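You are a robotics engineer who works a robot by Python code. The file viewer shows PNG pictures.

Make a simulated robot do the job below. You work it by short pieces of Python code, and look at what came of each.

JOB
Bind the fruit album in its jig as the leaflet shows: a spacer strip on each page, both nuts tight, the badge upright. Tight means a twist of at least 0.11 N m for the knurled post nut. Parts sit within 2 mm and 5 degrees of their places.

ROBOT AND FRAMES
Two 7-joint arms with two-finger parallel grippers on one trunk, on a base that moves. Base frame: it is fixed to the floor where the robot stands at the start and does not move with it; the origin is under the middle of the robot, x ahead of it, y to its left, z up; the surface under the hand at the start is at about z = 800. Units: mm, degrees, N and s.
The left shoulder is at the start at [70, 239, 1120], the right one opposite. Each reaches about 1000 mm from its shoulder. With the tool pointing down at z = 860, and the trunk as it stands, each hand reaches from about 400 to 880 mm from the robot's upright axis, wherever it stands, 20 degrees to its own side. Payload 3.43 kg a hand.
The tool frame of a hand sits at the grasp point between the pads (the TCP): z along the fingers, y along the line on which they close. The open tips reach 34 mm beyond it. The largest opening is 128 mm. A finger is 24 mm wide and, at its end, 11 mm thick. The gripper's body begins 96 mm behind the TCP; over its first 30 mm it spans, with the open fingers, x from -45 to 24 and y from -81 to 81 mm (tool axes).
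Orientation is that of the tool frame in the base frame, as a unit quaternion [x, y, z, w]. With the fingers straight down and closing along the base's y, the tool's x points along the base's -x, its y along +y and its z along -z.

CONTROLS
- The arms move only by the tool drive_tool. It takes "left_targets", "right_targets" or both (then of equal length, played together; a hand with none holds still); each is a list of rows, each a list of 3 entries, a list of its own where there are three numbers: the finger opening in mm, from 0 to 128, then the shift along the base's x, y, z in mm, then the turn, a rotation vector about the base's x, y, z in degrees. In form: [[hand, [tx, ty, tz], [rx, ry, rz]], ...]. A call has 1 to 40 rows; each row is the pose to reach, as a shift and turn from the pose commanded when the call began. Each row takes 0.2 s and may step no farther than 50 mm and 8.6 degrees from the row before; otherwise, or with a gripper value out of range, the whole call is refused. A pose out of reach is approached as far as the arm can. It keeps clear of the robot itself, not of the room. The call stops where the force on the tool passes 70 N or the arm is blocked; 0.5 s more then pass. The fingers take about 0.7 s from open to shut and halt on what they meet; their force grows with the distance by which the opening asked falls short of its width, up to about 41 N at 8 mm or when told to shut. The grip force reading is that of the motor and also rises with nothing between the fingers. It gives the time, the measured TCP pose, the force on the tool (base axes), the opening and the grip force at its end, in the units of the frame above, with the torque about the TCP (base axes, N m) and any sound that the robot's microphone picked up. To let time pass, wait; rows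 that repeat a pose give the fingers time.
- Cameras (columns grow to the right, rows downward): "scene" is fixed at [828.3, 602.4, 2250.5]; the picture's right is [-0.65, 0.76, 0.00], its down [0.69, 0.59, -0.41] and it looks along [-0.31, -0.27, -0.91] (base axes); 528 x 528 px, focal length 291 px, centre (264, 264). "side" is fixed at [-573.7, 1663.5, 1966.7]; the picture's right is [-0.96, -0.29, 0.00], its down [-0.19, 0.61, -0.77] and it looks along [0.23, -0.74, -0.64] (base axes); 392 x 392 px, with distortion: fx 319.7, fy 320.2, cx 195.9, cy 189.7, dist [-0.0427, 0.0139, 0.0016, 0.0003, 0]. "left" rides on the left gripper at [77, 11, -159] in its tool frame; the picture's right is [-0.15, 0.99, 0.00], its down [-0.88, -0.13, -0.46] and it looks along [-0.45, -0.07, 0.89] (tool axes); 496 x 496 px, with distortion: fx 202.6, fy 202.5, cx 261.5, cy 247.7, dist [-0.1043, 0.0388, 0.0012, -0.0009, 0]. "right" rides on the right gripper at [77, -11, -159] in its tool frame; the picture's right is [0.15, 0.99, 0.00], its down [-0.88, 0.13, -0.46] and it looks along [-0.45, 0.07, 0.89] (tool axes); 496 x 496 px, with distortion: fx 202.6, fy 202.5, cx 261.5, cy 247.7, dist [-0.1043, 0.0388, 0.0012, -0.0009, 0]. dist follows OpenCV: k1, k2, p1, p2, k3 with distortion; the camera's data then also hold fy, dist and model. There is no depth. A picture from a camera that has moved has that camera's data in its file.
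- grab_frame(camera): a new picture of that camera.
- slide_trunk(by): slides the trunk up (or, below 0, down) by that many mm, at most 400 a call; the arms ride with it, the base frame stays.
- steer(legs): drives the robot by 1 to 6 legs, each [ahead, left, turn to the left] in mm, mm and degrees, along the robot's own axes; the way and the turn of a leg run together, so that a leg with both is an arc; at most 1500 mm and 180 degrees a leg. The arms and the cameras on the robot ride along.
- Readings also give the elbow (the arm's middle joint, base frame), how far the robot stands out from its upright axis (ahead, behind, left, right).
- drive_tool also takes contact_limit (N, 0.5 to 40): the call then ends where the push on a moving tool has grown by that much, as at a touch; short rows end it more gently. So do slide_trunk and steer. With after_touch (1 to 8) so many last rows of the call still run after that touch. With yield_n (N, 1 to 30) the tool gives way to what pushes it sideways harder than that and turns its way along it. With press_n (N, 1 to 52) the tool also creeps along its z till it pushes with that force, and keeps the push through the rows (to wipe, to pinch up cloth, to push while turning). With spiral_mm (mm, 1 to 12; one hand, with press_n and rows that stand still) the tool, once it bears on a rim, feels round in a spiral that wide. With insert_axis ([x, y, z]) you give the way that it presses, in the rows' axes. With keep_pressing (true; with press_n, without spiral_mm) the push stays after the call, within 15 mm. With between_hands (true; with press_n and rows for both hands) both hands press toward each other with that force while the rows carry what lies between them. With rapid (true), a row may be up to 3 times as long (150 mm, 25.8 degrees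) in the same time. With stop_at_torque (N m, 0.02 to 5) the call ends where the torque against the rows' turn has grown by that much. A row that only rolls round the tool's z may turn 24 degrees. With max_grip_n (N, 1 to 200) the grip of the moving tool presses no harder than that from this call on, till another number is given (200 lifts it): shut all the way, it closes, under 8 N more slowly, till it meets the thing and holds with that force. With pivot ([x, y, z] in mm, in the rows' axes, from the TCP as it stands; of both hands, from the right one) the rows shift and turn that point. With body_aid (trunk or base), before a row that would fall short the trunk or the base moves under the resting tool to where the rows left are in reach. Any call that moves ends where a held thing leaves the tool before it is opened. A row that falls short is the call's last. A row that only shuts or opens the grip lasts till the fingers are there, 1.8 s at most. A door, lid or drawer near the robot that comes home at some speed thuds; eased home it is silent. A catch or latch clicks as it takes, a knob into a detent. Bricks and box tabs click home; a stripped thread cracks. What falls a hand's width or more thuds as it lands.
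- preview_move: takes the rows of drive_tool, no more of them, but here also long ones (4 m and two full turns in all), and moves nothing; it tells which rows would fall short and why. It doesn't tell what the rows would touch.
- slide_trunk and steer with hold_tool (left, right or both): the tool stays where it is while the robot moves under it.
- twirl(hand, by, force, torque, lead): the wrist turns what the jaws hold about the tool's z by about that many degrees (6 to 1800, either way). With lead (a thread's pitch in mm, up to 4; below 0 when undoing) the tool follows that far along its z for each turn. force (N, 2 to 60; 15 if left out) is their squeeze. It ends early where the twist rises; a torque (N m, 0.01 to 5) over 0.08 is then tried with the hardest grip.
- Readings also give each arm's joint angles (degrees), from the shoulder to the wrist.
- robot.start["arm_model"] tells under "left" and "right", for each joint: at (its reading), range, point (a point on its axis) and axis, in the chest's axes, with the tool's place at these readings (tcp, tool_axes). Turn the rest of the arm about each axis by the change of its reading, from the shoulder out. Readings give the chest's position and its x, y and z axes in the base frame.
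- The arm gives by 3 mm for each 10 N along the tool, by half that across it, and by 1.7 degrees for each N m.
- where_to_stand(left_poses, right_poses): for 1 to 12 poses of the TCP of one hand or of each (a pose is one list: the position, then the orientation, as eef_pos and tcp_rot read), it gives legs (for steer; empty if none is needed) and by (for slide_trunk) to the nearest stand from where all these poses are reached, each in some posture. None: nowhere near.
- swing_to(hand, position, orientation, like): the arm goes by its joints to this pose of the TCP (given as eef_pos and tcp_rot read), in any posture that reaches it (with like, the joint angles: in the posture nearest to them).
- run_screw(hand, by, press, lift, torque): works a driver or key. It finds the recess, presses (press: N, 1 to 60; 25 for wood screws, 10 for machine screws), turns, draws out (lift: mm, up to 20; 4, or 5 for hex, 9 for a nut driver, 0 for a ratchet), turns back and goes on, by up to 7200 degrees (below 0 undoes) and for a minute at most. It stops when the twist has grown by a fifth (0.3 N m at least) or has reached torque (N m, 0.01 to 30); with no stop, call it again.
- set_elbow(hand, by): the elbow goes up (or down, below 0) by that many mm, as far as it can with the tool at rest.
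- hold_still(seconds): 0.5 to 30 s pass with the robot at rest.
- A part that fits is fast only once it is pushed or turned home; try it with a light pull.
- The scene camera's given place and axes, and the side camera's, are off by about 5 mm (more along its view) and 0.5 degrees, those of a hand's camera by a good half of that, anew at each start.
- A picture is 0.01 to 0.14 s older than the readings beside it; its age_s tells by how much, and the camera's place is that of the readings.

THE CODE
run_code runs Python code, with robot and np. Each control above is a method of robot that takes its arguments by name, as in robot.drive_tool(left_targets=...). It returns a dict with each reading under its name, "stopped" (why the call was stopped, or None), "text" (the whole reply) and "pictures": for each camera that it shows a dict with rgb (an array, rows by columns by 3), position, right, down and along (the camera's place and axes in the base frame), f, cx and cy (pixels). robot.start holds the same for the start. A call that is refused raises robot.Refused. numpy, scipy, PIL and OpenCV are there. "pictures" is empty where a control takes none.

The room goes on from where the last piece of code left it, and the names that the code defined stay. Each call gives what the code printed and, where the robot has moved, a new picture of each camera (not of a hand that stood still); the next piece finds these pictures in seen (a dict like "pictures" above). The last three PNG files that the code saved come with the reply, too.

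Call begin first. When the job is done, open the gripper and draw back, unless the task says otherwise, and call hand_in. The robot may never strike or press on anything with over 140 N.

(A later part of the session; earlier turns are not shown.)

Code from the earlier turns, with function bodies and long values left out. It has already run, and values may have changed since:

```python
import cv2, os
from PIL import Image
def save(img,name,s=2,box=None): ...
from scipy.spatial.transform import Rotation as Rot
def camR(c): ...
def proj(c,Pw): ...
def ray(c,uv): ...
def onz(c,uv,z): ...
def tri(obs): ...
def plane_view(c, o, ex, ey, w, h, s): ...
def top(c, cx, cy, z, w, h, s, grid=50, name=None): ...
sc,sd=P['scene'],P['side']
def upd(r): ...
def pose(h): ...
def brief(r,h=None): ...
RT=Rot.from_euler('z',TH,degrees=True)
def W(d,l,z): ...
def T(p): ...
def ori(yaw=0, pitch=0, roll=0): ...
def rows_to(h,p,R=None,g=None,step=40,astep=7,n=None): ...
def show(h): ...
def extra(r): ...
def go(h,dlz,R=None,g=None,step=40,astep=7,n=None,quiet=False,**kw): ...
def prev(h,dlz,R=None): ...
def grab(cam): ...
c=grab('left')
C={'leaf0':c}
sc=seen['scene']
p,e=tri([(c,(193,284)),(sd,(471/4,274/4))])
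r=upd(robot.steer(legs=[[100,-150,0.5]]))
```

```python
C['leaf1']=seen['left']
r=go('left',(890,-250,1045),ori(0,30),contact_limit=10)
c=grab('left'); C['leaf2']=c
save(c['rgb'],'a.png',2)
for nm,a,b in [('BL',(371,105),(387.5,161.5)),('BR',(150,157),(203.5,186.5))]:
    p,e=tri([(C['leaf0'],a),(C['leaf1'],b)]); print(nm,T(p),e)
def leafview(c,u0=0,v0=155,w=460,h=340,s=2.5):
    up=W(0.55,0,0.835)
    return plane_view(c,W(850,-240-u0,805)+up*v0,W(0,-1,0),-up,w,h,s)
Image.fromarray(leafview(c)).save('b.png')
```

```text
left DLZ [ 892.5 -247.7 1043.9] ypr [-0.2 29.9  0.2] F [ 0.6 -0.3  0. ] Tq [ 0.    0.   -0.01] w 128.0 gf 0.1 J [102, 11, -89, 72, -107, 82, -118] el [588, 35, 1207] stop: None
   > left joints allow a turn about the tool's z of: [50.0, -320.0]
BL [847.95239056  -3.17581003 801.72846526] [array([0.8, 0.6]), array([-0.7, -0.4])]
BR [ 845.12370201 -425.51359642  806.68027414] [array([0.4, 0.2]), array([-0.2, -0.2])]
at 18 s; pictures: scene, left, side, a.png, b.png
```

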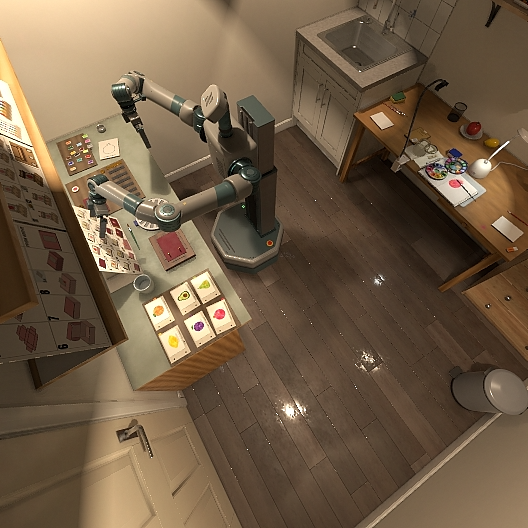

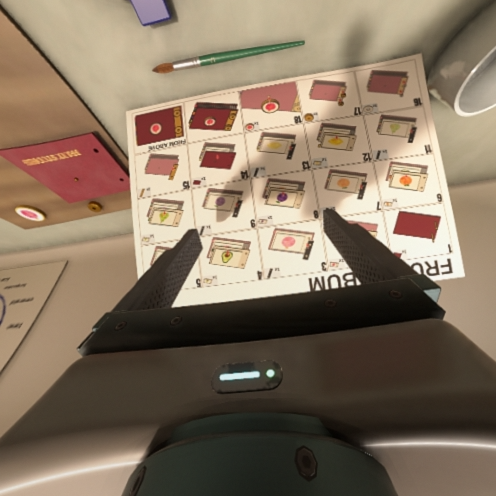

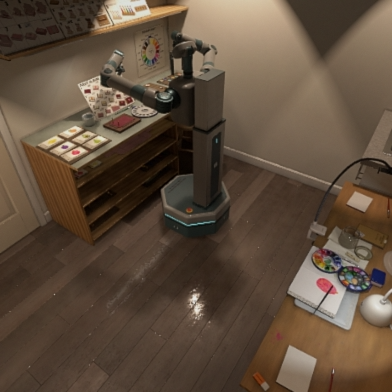

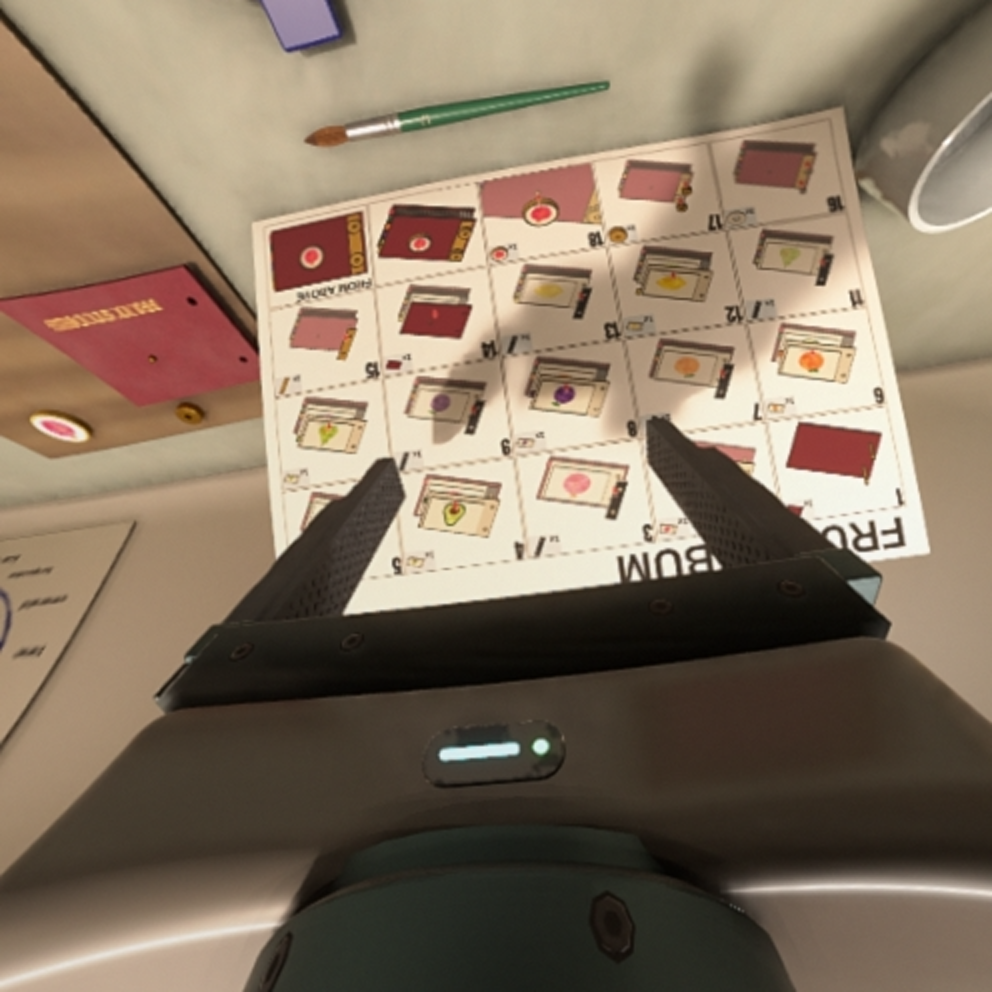

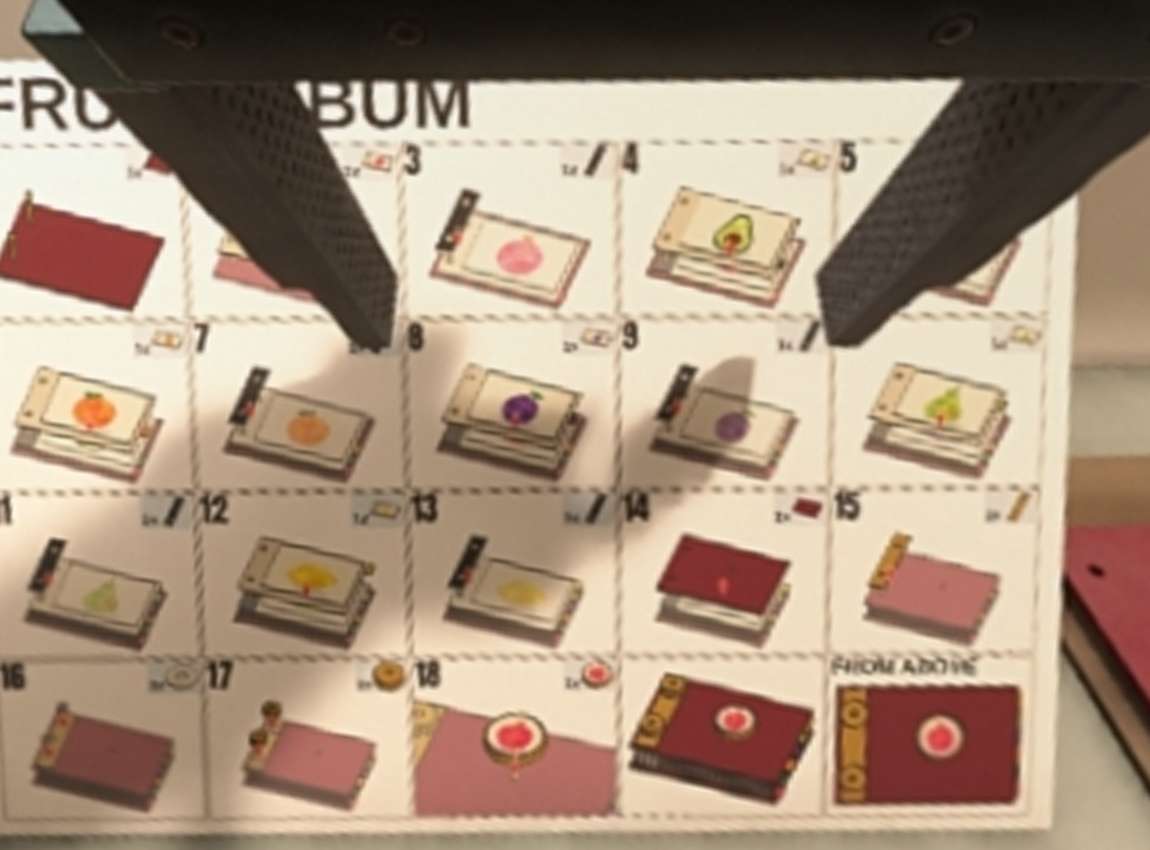

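```python
from scipy.optimize import least_squares
obs=[('leaf0','BL',(371,105)),('leaf0','BR',(150,157)),('leaf0','TR',(194.3,284.5)),('leaf1','BL',(387.5,161.5)),('leaf1','BR',(203.5,186.5)),('leaf2','BL',(421,54)),('leaf2','BR',(126.5,111)),('leaf2','TL',(464.5,277))]
def lf(x):
    d,l,z,yaw,tilt,w,h=x
    Rr=RT*Rot.from_euler('ZY',[yaw,tilt],degrees=True)
    o=W(d,l,z); ex=Rr.apply([0,-1,0]); up=Rr.apply([0,0,1])
    return o,ex,up,{'BL':o-ex*w/2,'BR':o+ex*w/2,'TL':o-ex*w/2+up*h,'TR':o+ex*w/2+up*h}
f=lambda x:np.concatenate([proj(C[a],lf(x)[3][b])[0]-uv for a,b,uv in obs])
s=least_squares(f,[850,-215,805,0,33,420,300]); print(s.x.round(1),s.fun.round(1))
LO,LEX,LUP,_=lf(s.x); LN=np.cross(LEX,LUP); print(T(LN))
def leafview(c,u0=0,v0=155,w=460,h=340,s=2.5):
    return plane_view(c,LO+LEX*u0+LUP*v0,LEX,-LUP,w,h,s)
CAMT={'left':np.array([77,11,-159.]),'right':np.array([77,-11,-159.])}
def leafpose(u,v,dist,R):
    cam=LO+LEX*u+LUP*v+LN*dist
    p=cam-R.apply(CAMT['left'])
    pts=[[x,y,34] for x in(-12,12) for y in (-75,75)]+[[x,y,-96] for x in(-45,24) for y in (-81,81)]
    cl=min((p+R.apply(q)-LO)@LN for q in pts)
    print('tcp',T(p).round(),'cam',T(cam).round(),'clear',round(cl))
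    return T(p)
R=ori(0,70); p=leafpose(120,60,200,R); prev('left',p,R)
p=leafpose(-100,60,200,R); prev('left',p,R)
```

```text
[ 8.454e+02 -2.163e+02  8.045e+02  2.000e-01  2.970e+01  4.201e+02
  2.995e+02] [-0.   0.8  0.3 -0.4 -0.2 -0.6 -0.9 -0.7 -0.4 -0.5  0.5 -0.   0.1  0.3
  0.1  0.3]
[-0.86858725 -0.00256627  0.49552962]
tcp [ 877. -348.  974.] cam [ 702. -337.  956.] clear 21
every row is in reach
tcp [ 877. -128.  974.] cam [ 701. -117.  956.] clear 21
every row is in reach
at 18 s; pictures: scene, side
```

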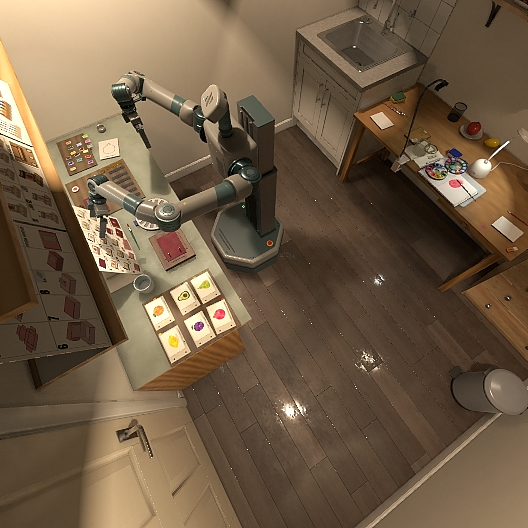

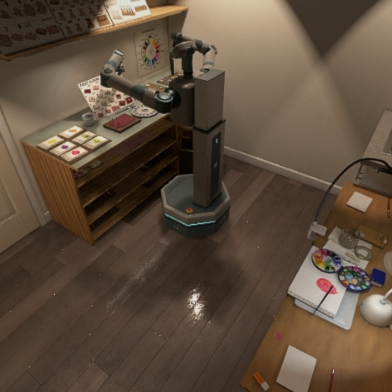

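```python
R=ori(0,68)
go('left',(830,-300,1020),R)
p=leafpose(130,45,207,R); go('left',p,R,contact_limit=5)
c=grab('left'); C['leaf3']=c
Image.fromarray(leafview(c,85,85,260,180,4.5)).save('a.png')
p=leafpose(-80,45,207,R); go('left',p,R,contact_limit=5)
c=grab('left'); C['leaf4']=c
Image.fromarray(leafview(c,-85,85,260,180,4.5)).save('b.png')
```

```text
left DLZ [ 829.5 -301.5 1019.7] ypr [-0.2 67.8  0.1] F [ 0.4 -0.2  0.6] Tq [ 0.03  0.01 -0.03] w 128.0 gf 0.0 J [99, 10, -102, 105, -152, 88, -78] el [592, 30, 1178] stop: None
   > left joints allow a turn about the tool's z of: [130.0, -260.0]
tcp [ 865. -358.  958.] cam [ 688. -347.  946.] clear 24
left DLZ [ 864.5 -355.3  958.7] ypr [ 0.2 68.3 -0.4] F [-0.1  0.3 -0.7] Tq [-0.    0.01  0.02] w 128.0 gf 0.0 J [95, 2, -108, 91, -155, 82, -74] el [598, -29, 1146] stop: None
   > left joints allow a turn about the tool's z of: [130.0, -260.0]
tcp [ 864. -148.  958.] cam [ 688. -137.  946.] clear 24
left DLZ [ 863.3 -151.1  958.3] ypr [ 0.2 68.3 -0.4] F [-1.   0.3  0. ] Tq [-0.03 -0.02 -0.01] w 128.0 gf 0.1 J [98, 28, -112, 110, -162, 75, -74] el [561, 159, 1164] stop: None
   > left joints allow a turn about the tool's z of: [130.0, -260.0]
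at 33 s; pictures: scene, left, side, a.png, b.png
```

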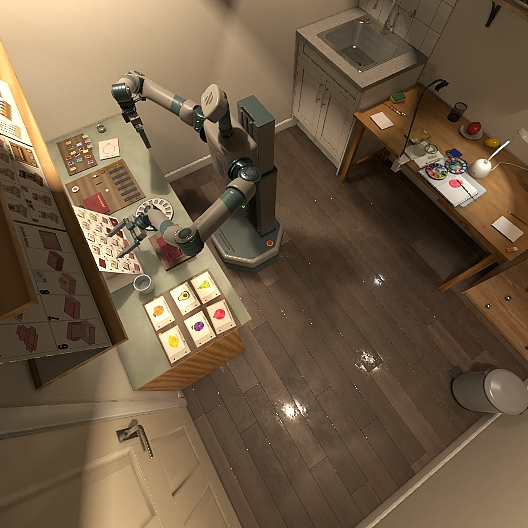

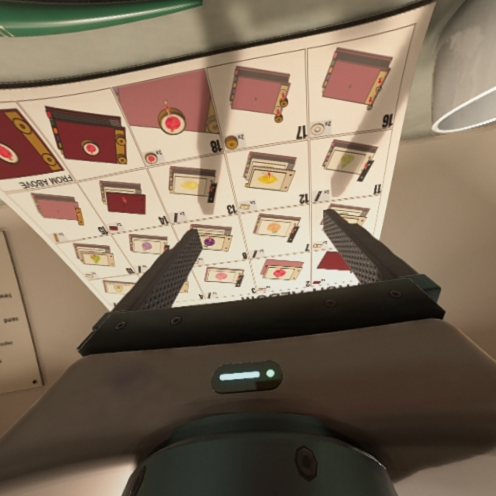

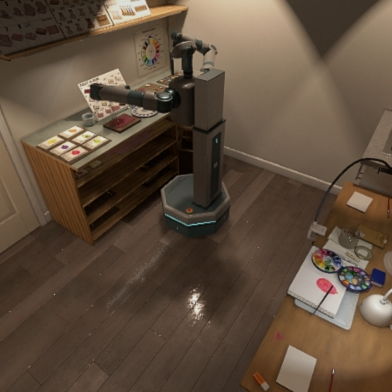

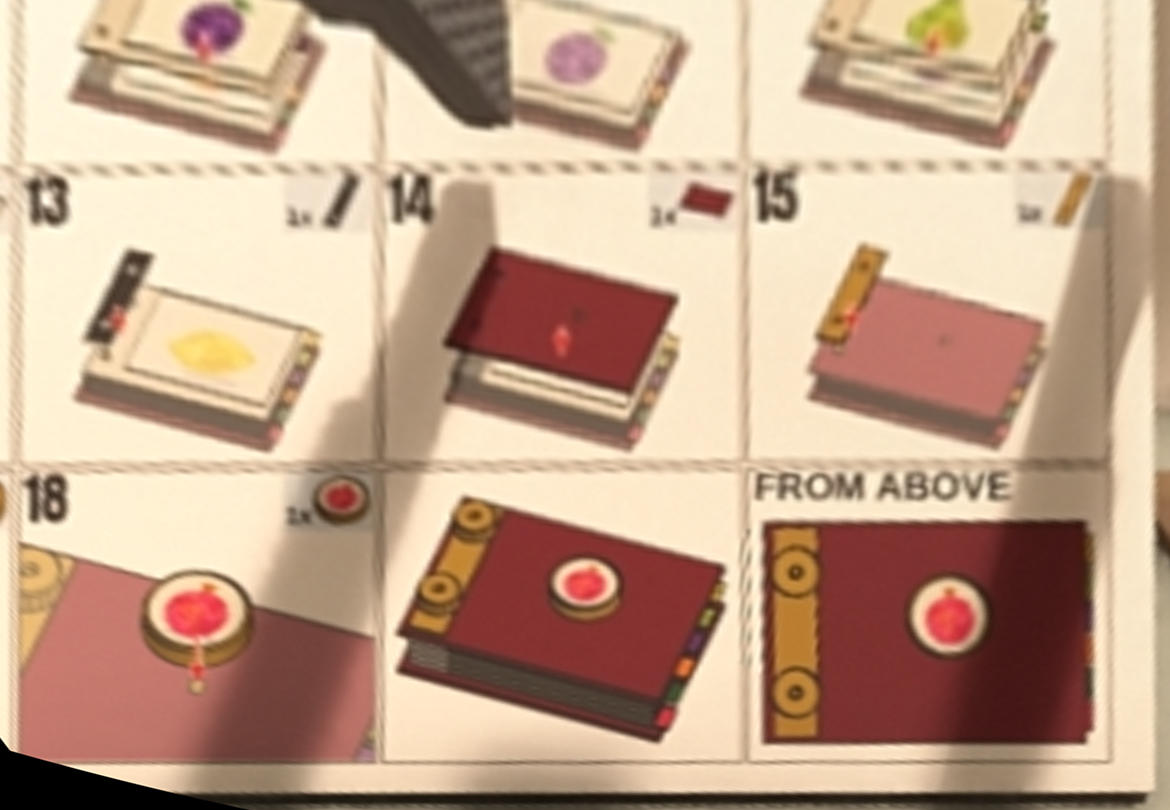

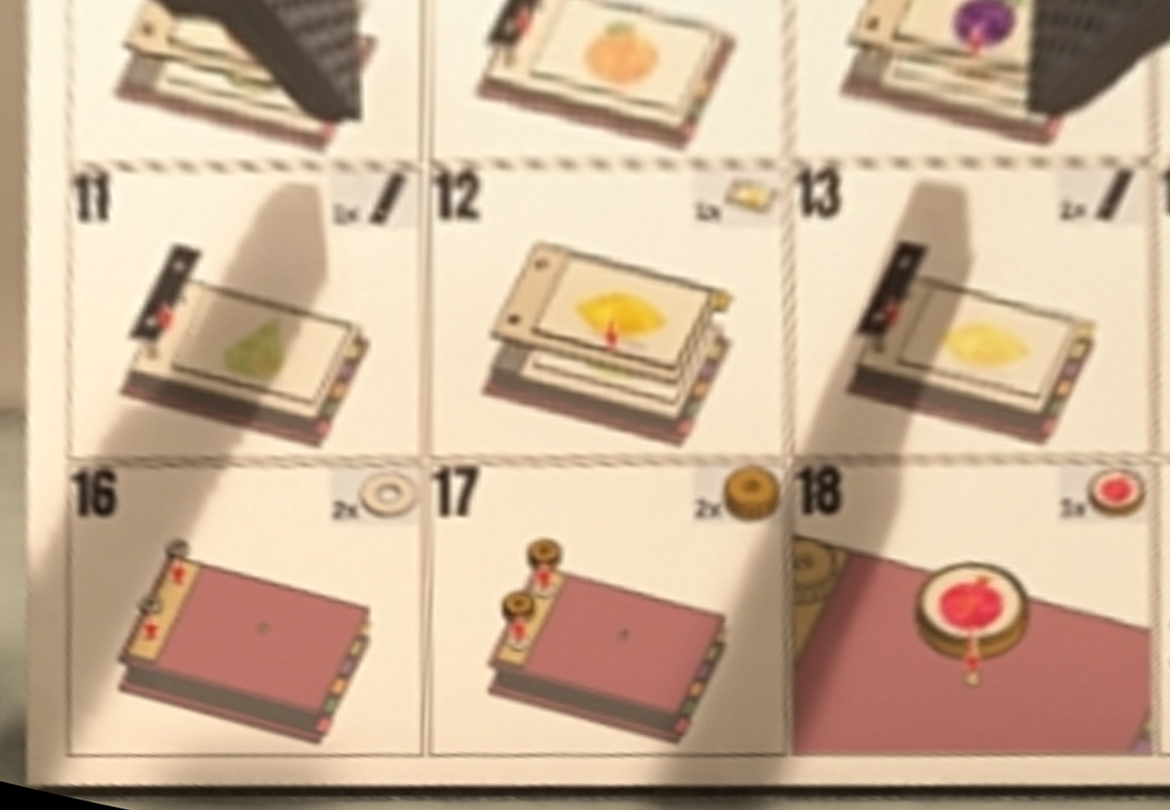

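```python
def ttop(c,d0,l0,z,w,h,s,grid=20,name=None,marks=None,gain=1.0):
    im=plane_view(c,W(d0,l0,z),W(0,-1,0),W(-1,0,0),w,h,s).copy()
    if gain!=1: im=np.clip(255*(im/255.)**(1/gain),0,255).astype(np.uint8)
    H,Wd=im.shape[:2]
    if grid:
        for y in np.arange(np.ceil((l0-w/2)/grid)*grid,l0+w/2,grid):
            u=int(round(Wd/2-(y-l0)*s)); cv2.putText(im,str(int(y)),(u+2,12),0,0.4,(0,255,255),1); cv2.line(im,(u,0),(u,8),(0,255,255),1)
            for x in np.arange(np.ceil((d0-h/2)/grid)*grid,d0+h/2,grid):
                v=int(round(H/2-(x-d0)*s)); cv2.circle(im,(u,v),1,(0,255,255),-1)
        for x in np.arange(np.ceil((d0-h/2)/grid)*grid,d0+h/2,grid):
            v=int(round(H/2-(x-d0)*s)); cv2.putText(im,str(int(x)),(2,v-2),0,0.4,(0,255,255),1); cv2.line(im,(0,v),(8,v),(0,255,255),1)
    for m in (marks or []):
        u=Wd/2-(m[1]-l0)*s; v=H/2-(m[0]-d0)*s
        cv2.circle(im,(int(round(u*16)),int(round(v*16))),int((m[2] if len(m)>2 else 1)*s*16),(0,255,0),1,cv2.LINE_AA,4)
    if name: Image.fromarray(im).save(name)
    return im
go('left',(780,-150,1000),ori(0,50),quiet=True)
go('left',(660,-100,950),ori(0,0))
c=grab('left'); C['jig0']=c
ttop(c,640,-100,825,280,220,4,name='a.png')
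go('left',(660,-160,950),ori(0,0))
c=grab('left'); C['jig1']=c
ttop(c,640,-100,825,280,220,4,name='b.png')
```

```text
left DLZ [659.5 -99.6 954.2] ypr [0.  0.1 0. ] F [ 0.3  0.5 -0.5] Tq [ 0.02  0.02 -0.01] w 128.0 gf 0.0 J [108, 36, -103, 110, -78, 83, -108] el [522, 211, 1229] stop: None
   > left joints allow a turn about the tool's z of: [60.0, -300.0]
left DLZ [ 659.8 -158.1  946.9] ypr [0.  0.1 0.4] F [ 0.2  0.1 -0.2] Tq [-0.03 -0.02  0.02] w 128.0 gf 0.0 J [106, 28, -102, 107, -78, 82, -103] el [546, 157, 1226] stop: None
   > left joints allow a turn about the tool's z of: [70.0, -300.0]
at 37 s; pictures: scene, left, side, a.png, b.png
```

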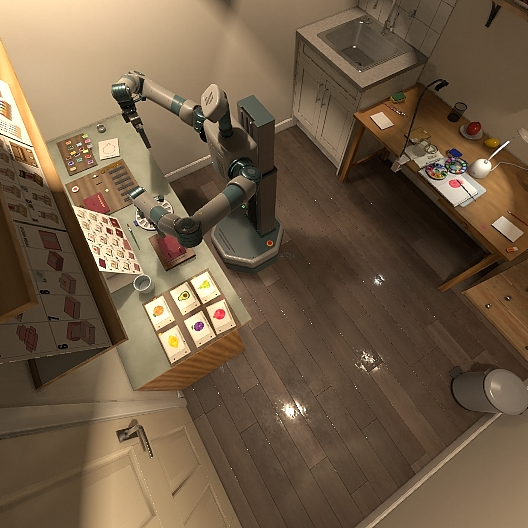

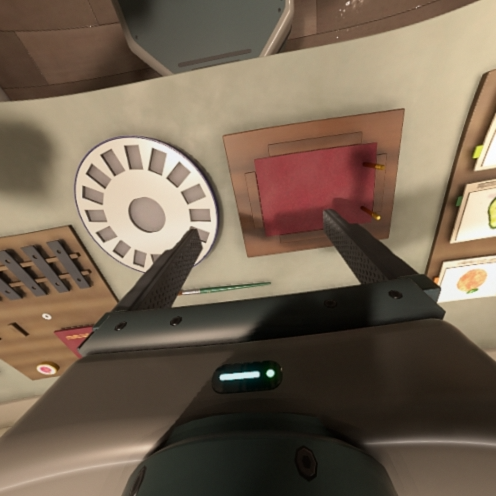

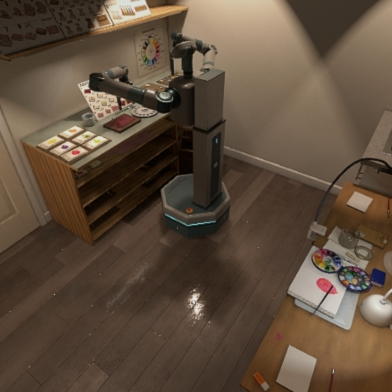

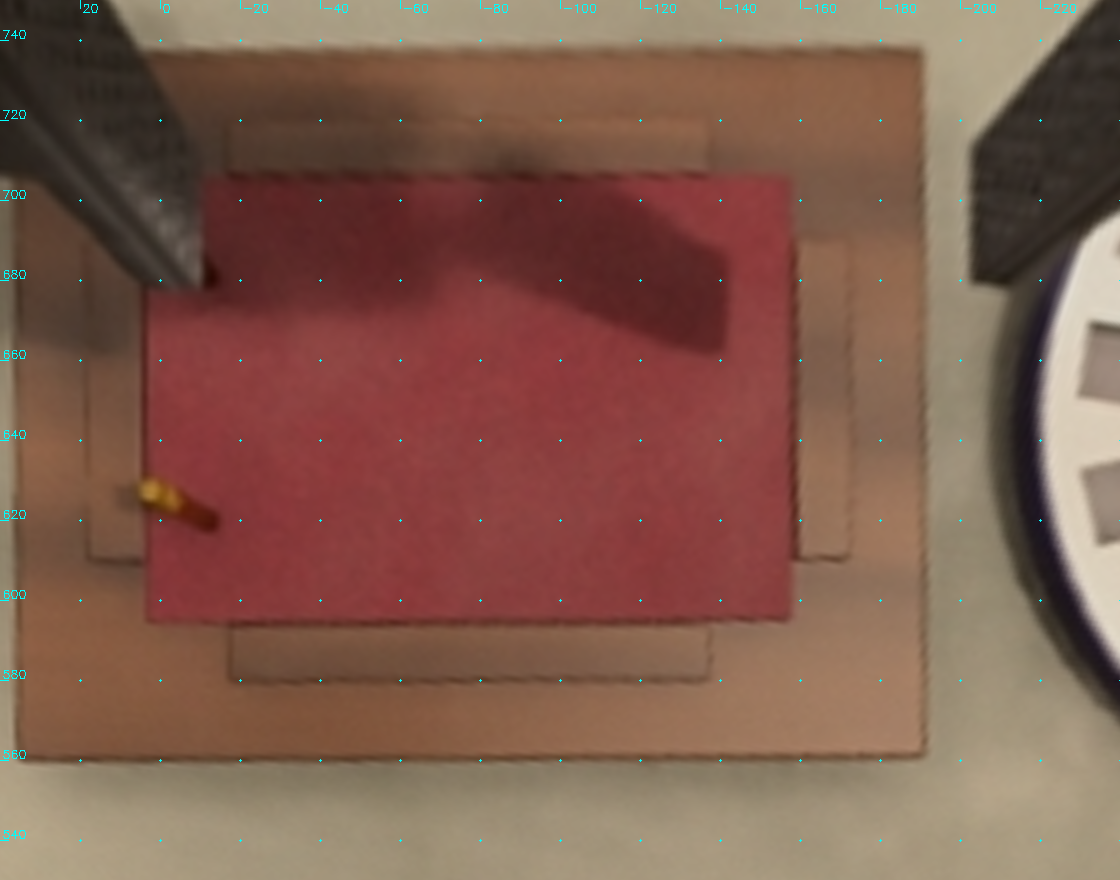

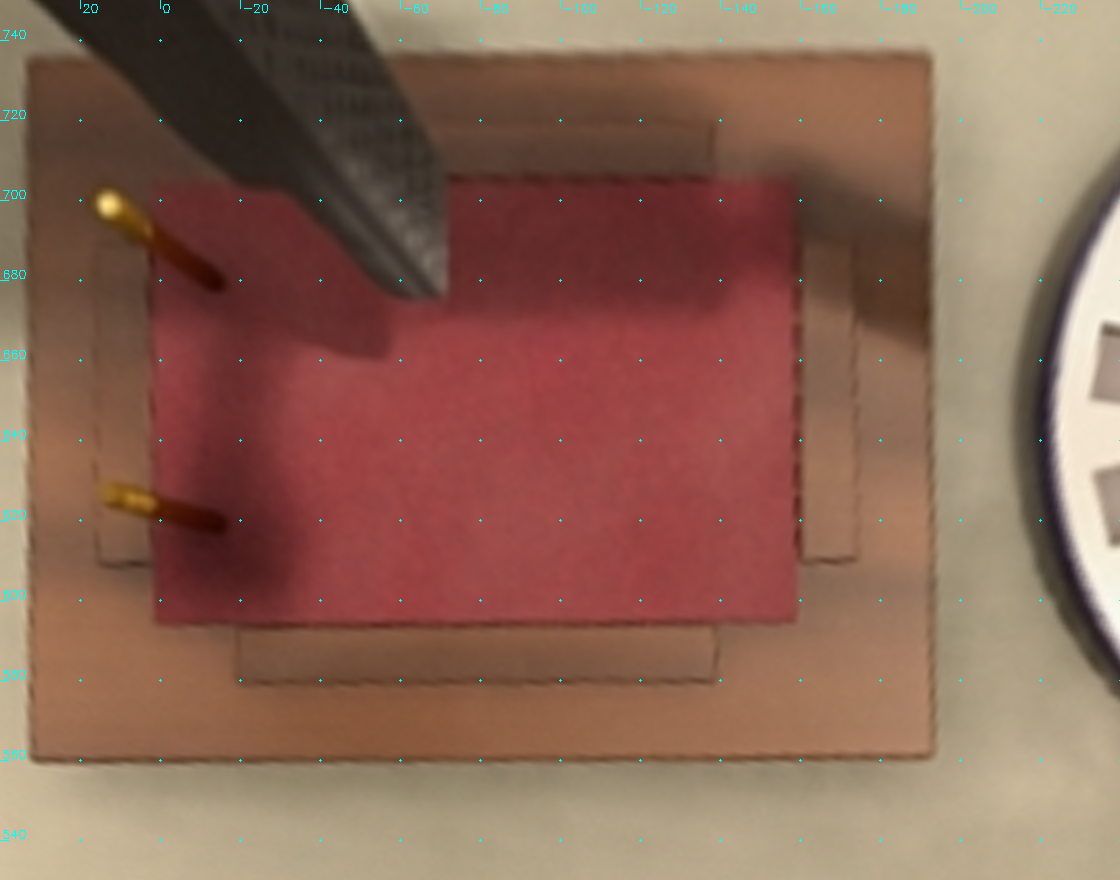

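```python
go('right',(740,-680,960),ori(0,0))
c=grab('right'); C['tray0']=c
ttop(c,720,-660,810,460,340,2.5,name='a.png')
prev('right',(900,-660,960),ori(0,10))
```

```text
right DLZ [ 736.1 -678.4  960.8] ypr [ 0.1 -0.   0.1] F [ 0.5 -0.8  0.2] Tq [-0.01 -0.01 -0.01] w 128.2 gf 0.1 J [96, 56, -87, 88, -87, 98, -147] el [433, -828, 1150] stop: None
   > right joints allow a turn about the tool's z of: [320.0, -20.0]
every row is in reach
at 40 s; pictures: scene, right, side, a.png
```

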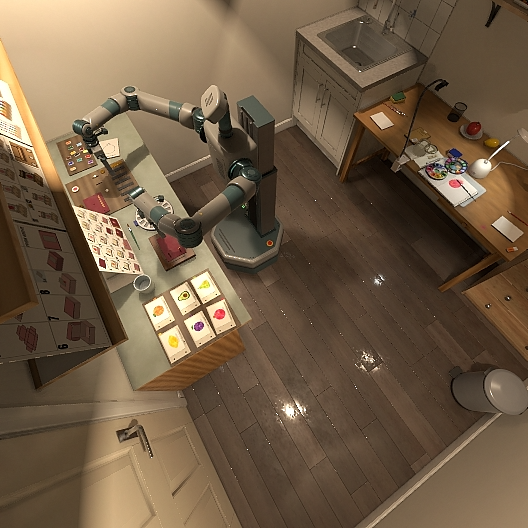

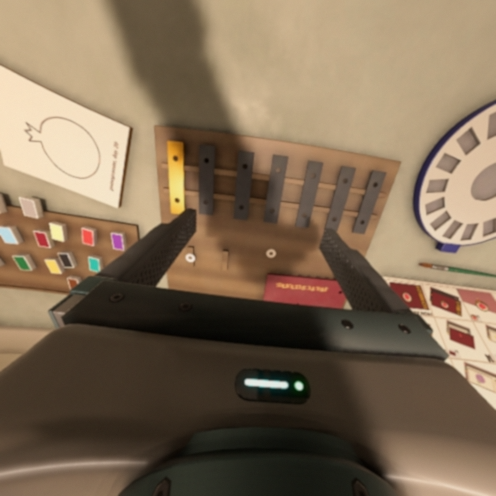

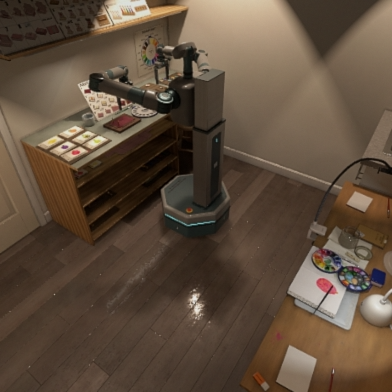

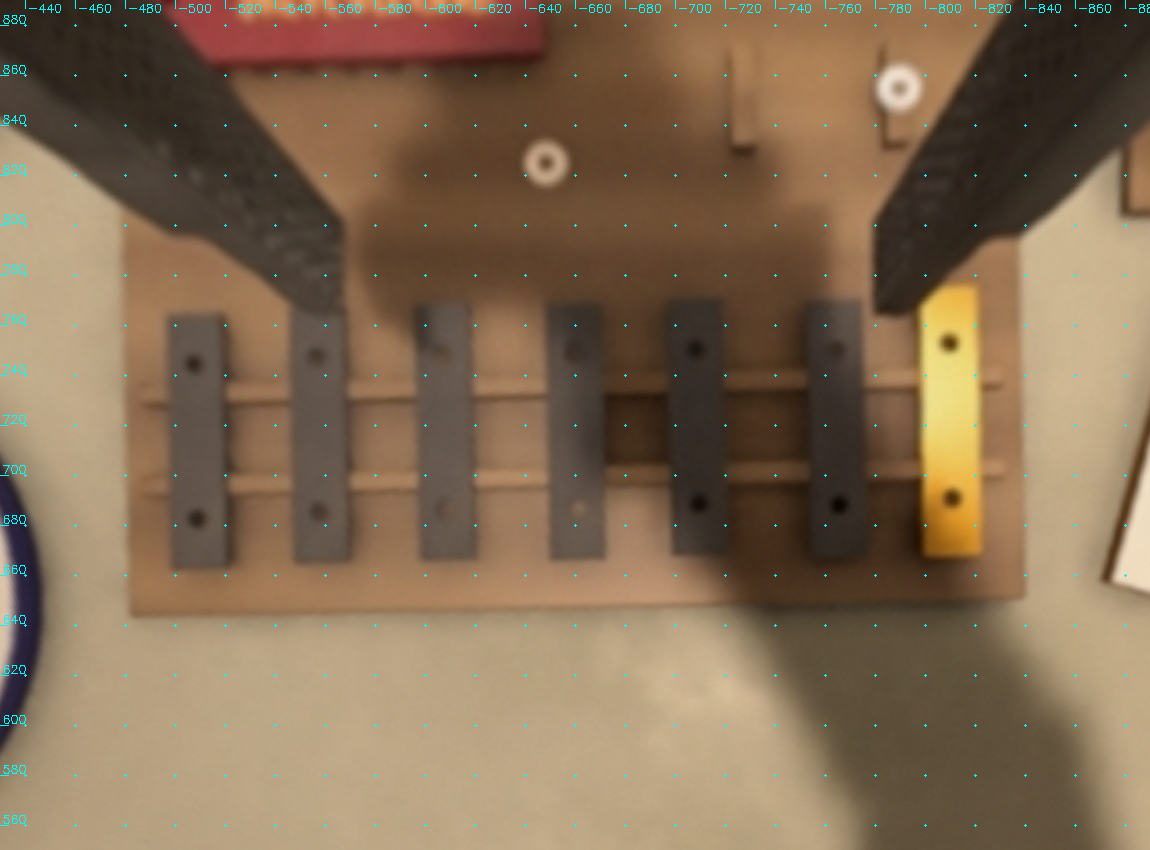

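```python
go('right',(900,-700,940),ori(0,10))
c=grab('right'); C['tray1']=c
ttop(c,900,-660,810,460,340,2.5,name='a.png')
go('right',(900,-630,940),ori(0,10))
c=grab('right'); C['tray2']=c
ttop(c,900,-660,810,460,340,2.5,name='b.png')
```

```text
right DLZ [ 901.1 -700.1  947.2] ypr [-0.   9.7 -0. ] F [-0.9 -0.3 -0.8] Tq [ 0.    0.02 -0.03] w 128.2 gf 0.0 J [94, 39, -86, 52, -94, 87, -168] el [521, -739, 1148] stop: None
   > right joints allow a turn about the tool's z of: [340.0, 0.0]
right DLZ [ 902.1 -630.5  936.6] ypr [-0.1 10.  -0.3] F [-0.3 -0.3 -1.3] Tq [-0.01 -0.    0.01] w 128.2 gf 0.0 J [93, 37, -86, 58, -95, 86, -158] el [530, -720, 1143] stop: None
   > right joints allow a turn about the tool's z of: [330.0, -10.0]
at 43 s; pictures: scene, right, side, a.png, b.png
```

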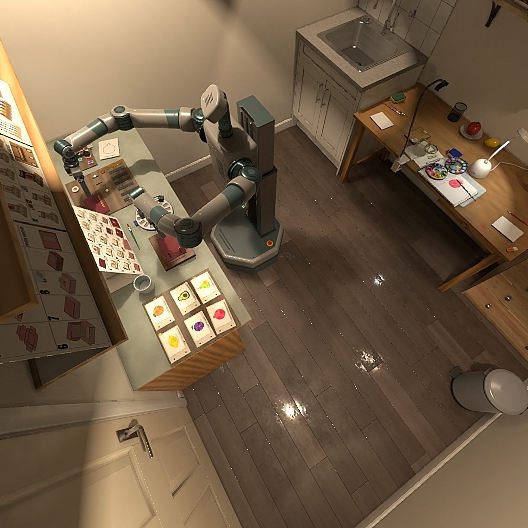

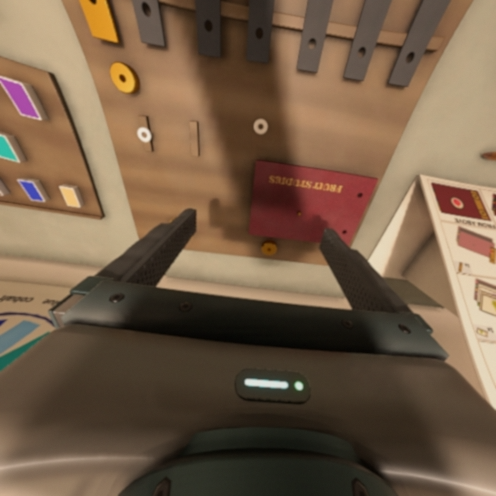

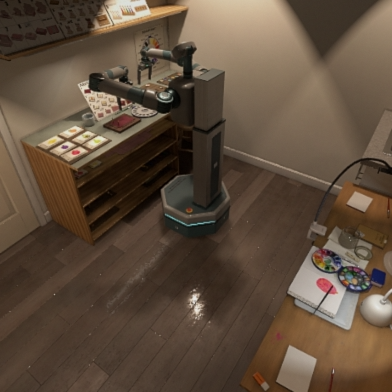

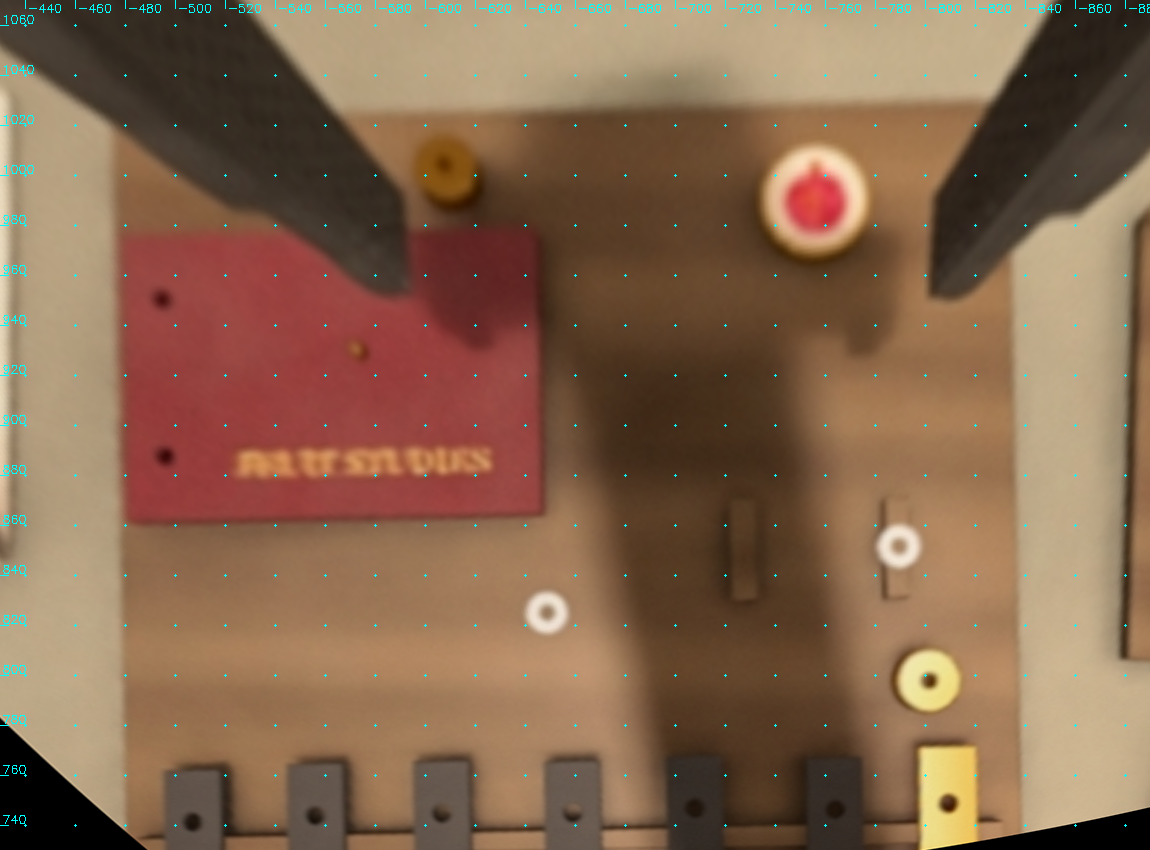

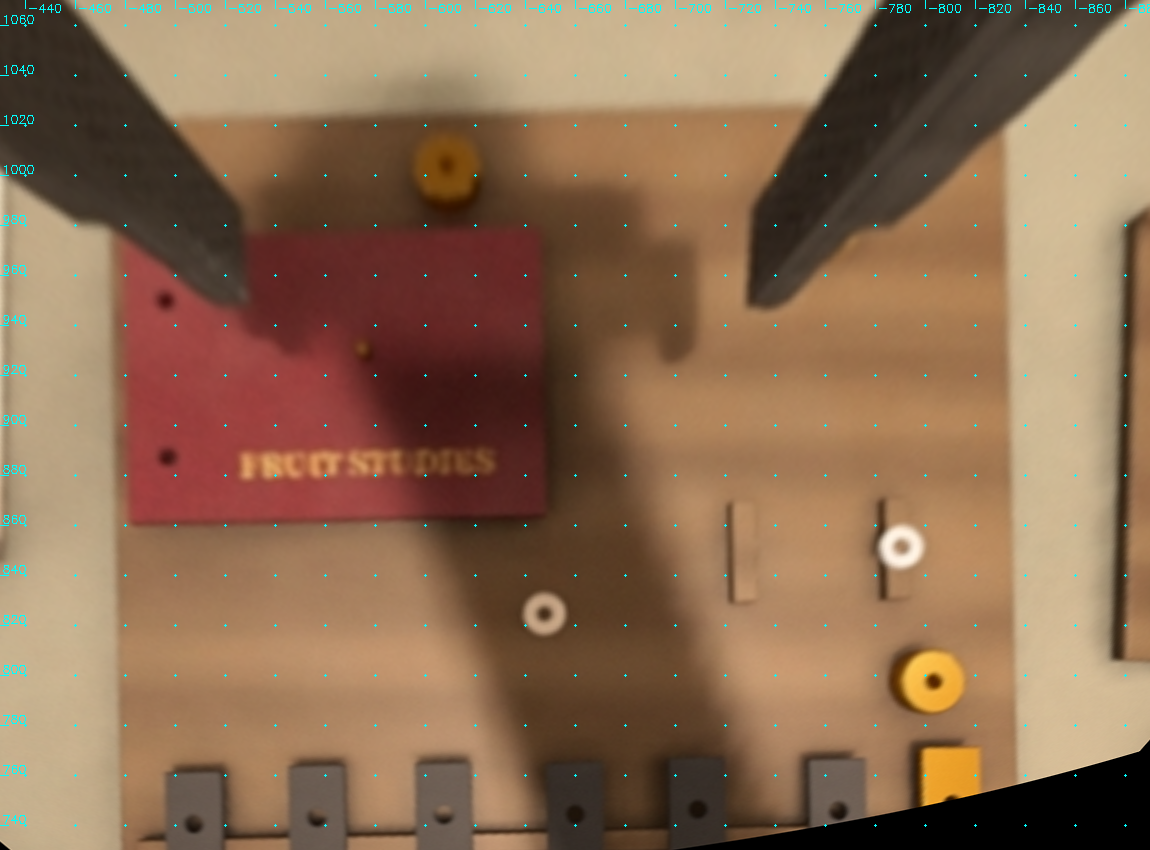

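```python
go('right',(650,-600,1000),ori(0,0),quiet=True)
prev('left',(640,220,950),ori(0,0))
go('left',(640,220,950),ori(0,0))
c=grab('left'); C['pg0']=c
ttop(c,650,280,810,460,340,2.5,name='a.png')
```

```text
every row is in reach
left DLZ [639.  212.5 946.2] ypr [0.  0.1 0.1] F [-0.1 -0.3 -0.4] Tq [ 0.   -0.01  0.02] w 128.0 gf 0.1 J [109, 70, -105, 105, -83, 91, -145] el [335, 378, 1173] stop: None
   > left joints allow a turn about the tool's z of: [20.0, -320.0]
at 48 s; pictures: scene, right, left, side, a.png
```

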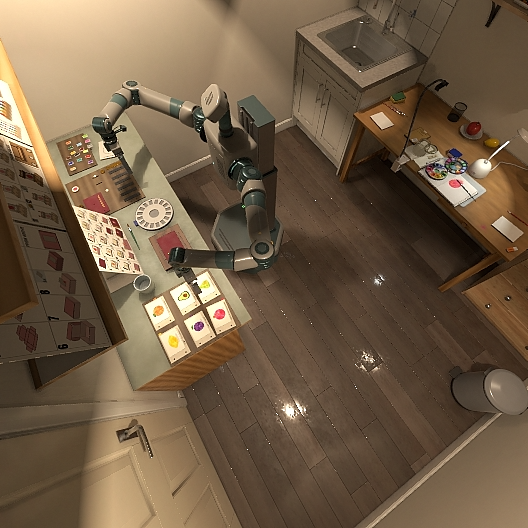

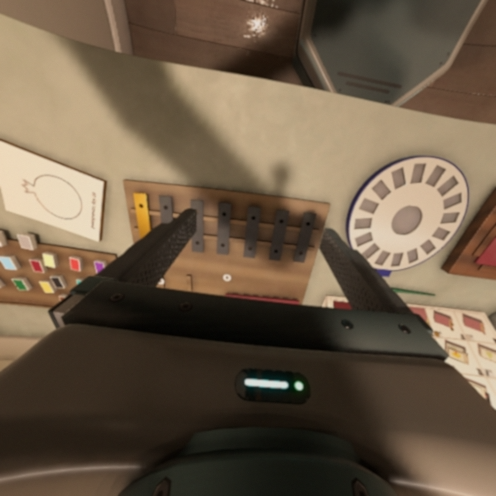

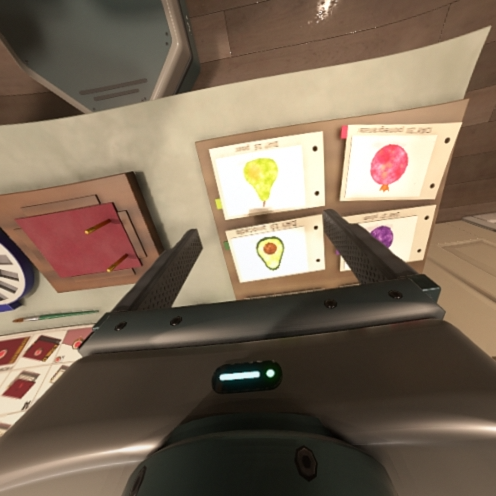

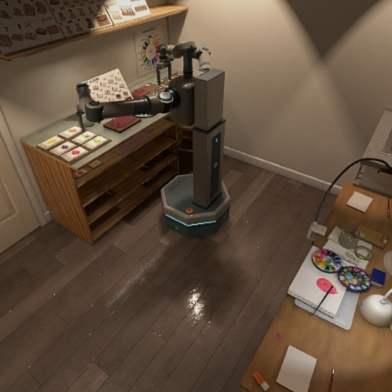

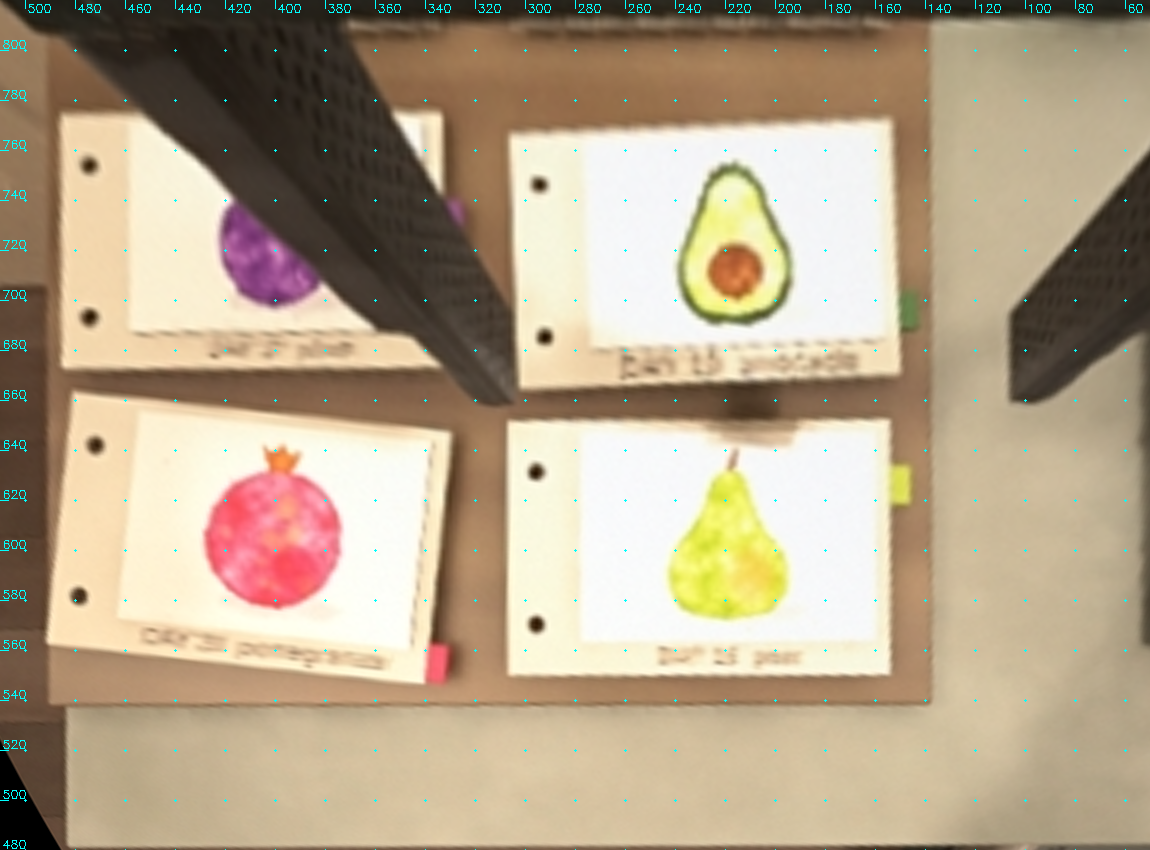

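```python
R=ori(25,55)
prev('left',(580,260,875),R)
go('left',(580,260,930),R)
go('left',(580,260,875),R,contact_limit=5)
c=grab('left'); C['pg1']=c
save(c['rgb'][::-1,::-1],'a.png',3,(60,180,460,496))
```

```text
every row is in reach
left DLZ [580.5 264.7 931.1] ypr [25.4 54.9 -0.5] F [-1.  -0.2  0.1] Tq [-0.    0.01  0.02] w 128.0 gf 0.1 J [99, 95, -110, 144, -155, 74, -94] el [162, 419, 1106] stop: None
   > left joints allow a turn about the tool's z of: [0.0, 0.0]
left DLZ [581.9 262.3 884.3] ypr [24.9 55.  -0.1] F [-0.6 -0.2 -0.8] Tq [-0.01  0.01  0.  ] w 128.0 gf 0.0 J [106, 94, -124, 143, -162, 73, -90] el [171, 420, 1090] stop: None
   > left hand out of reach, approached as far as the arm can: row 2 (row 2: joint 3, 4, 5 at its end (1 is at the shoulder); short by 7.0 mm and 0.0 degrees)
   > left joints allow a turn about the tool's z of: [80.0, -260.0]
at 54 s; pictures: scene, left, side, a.png
```

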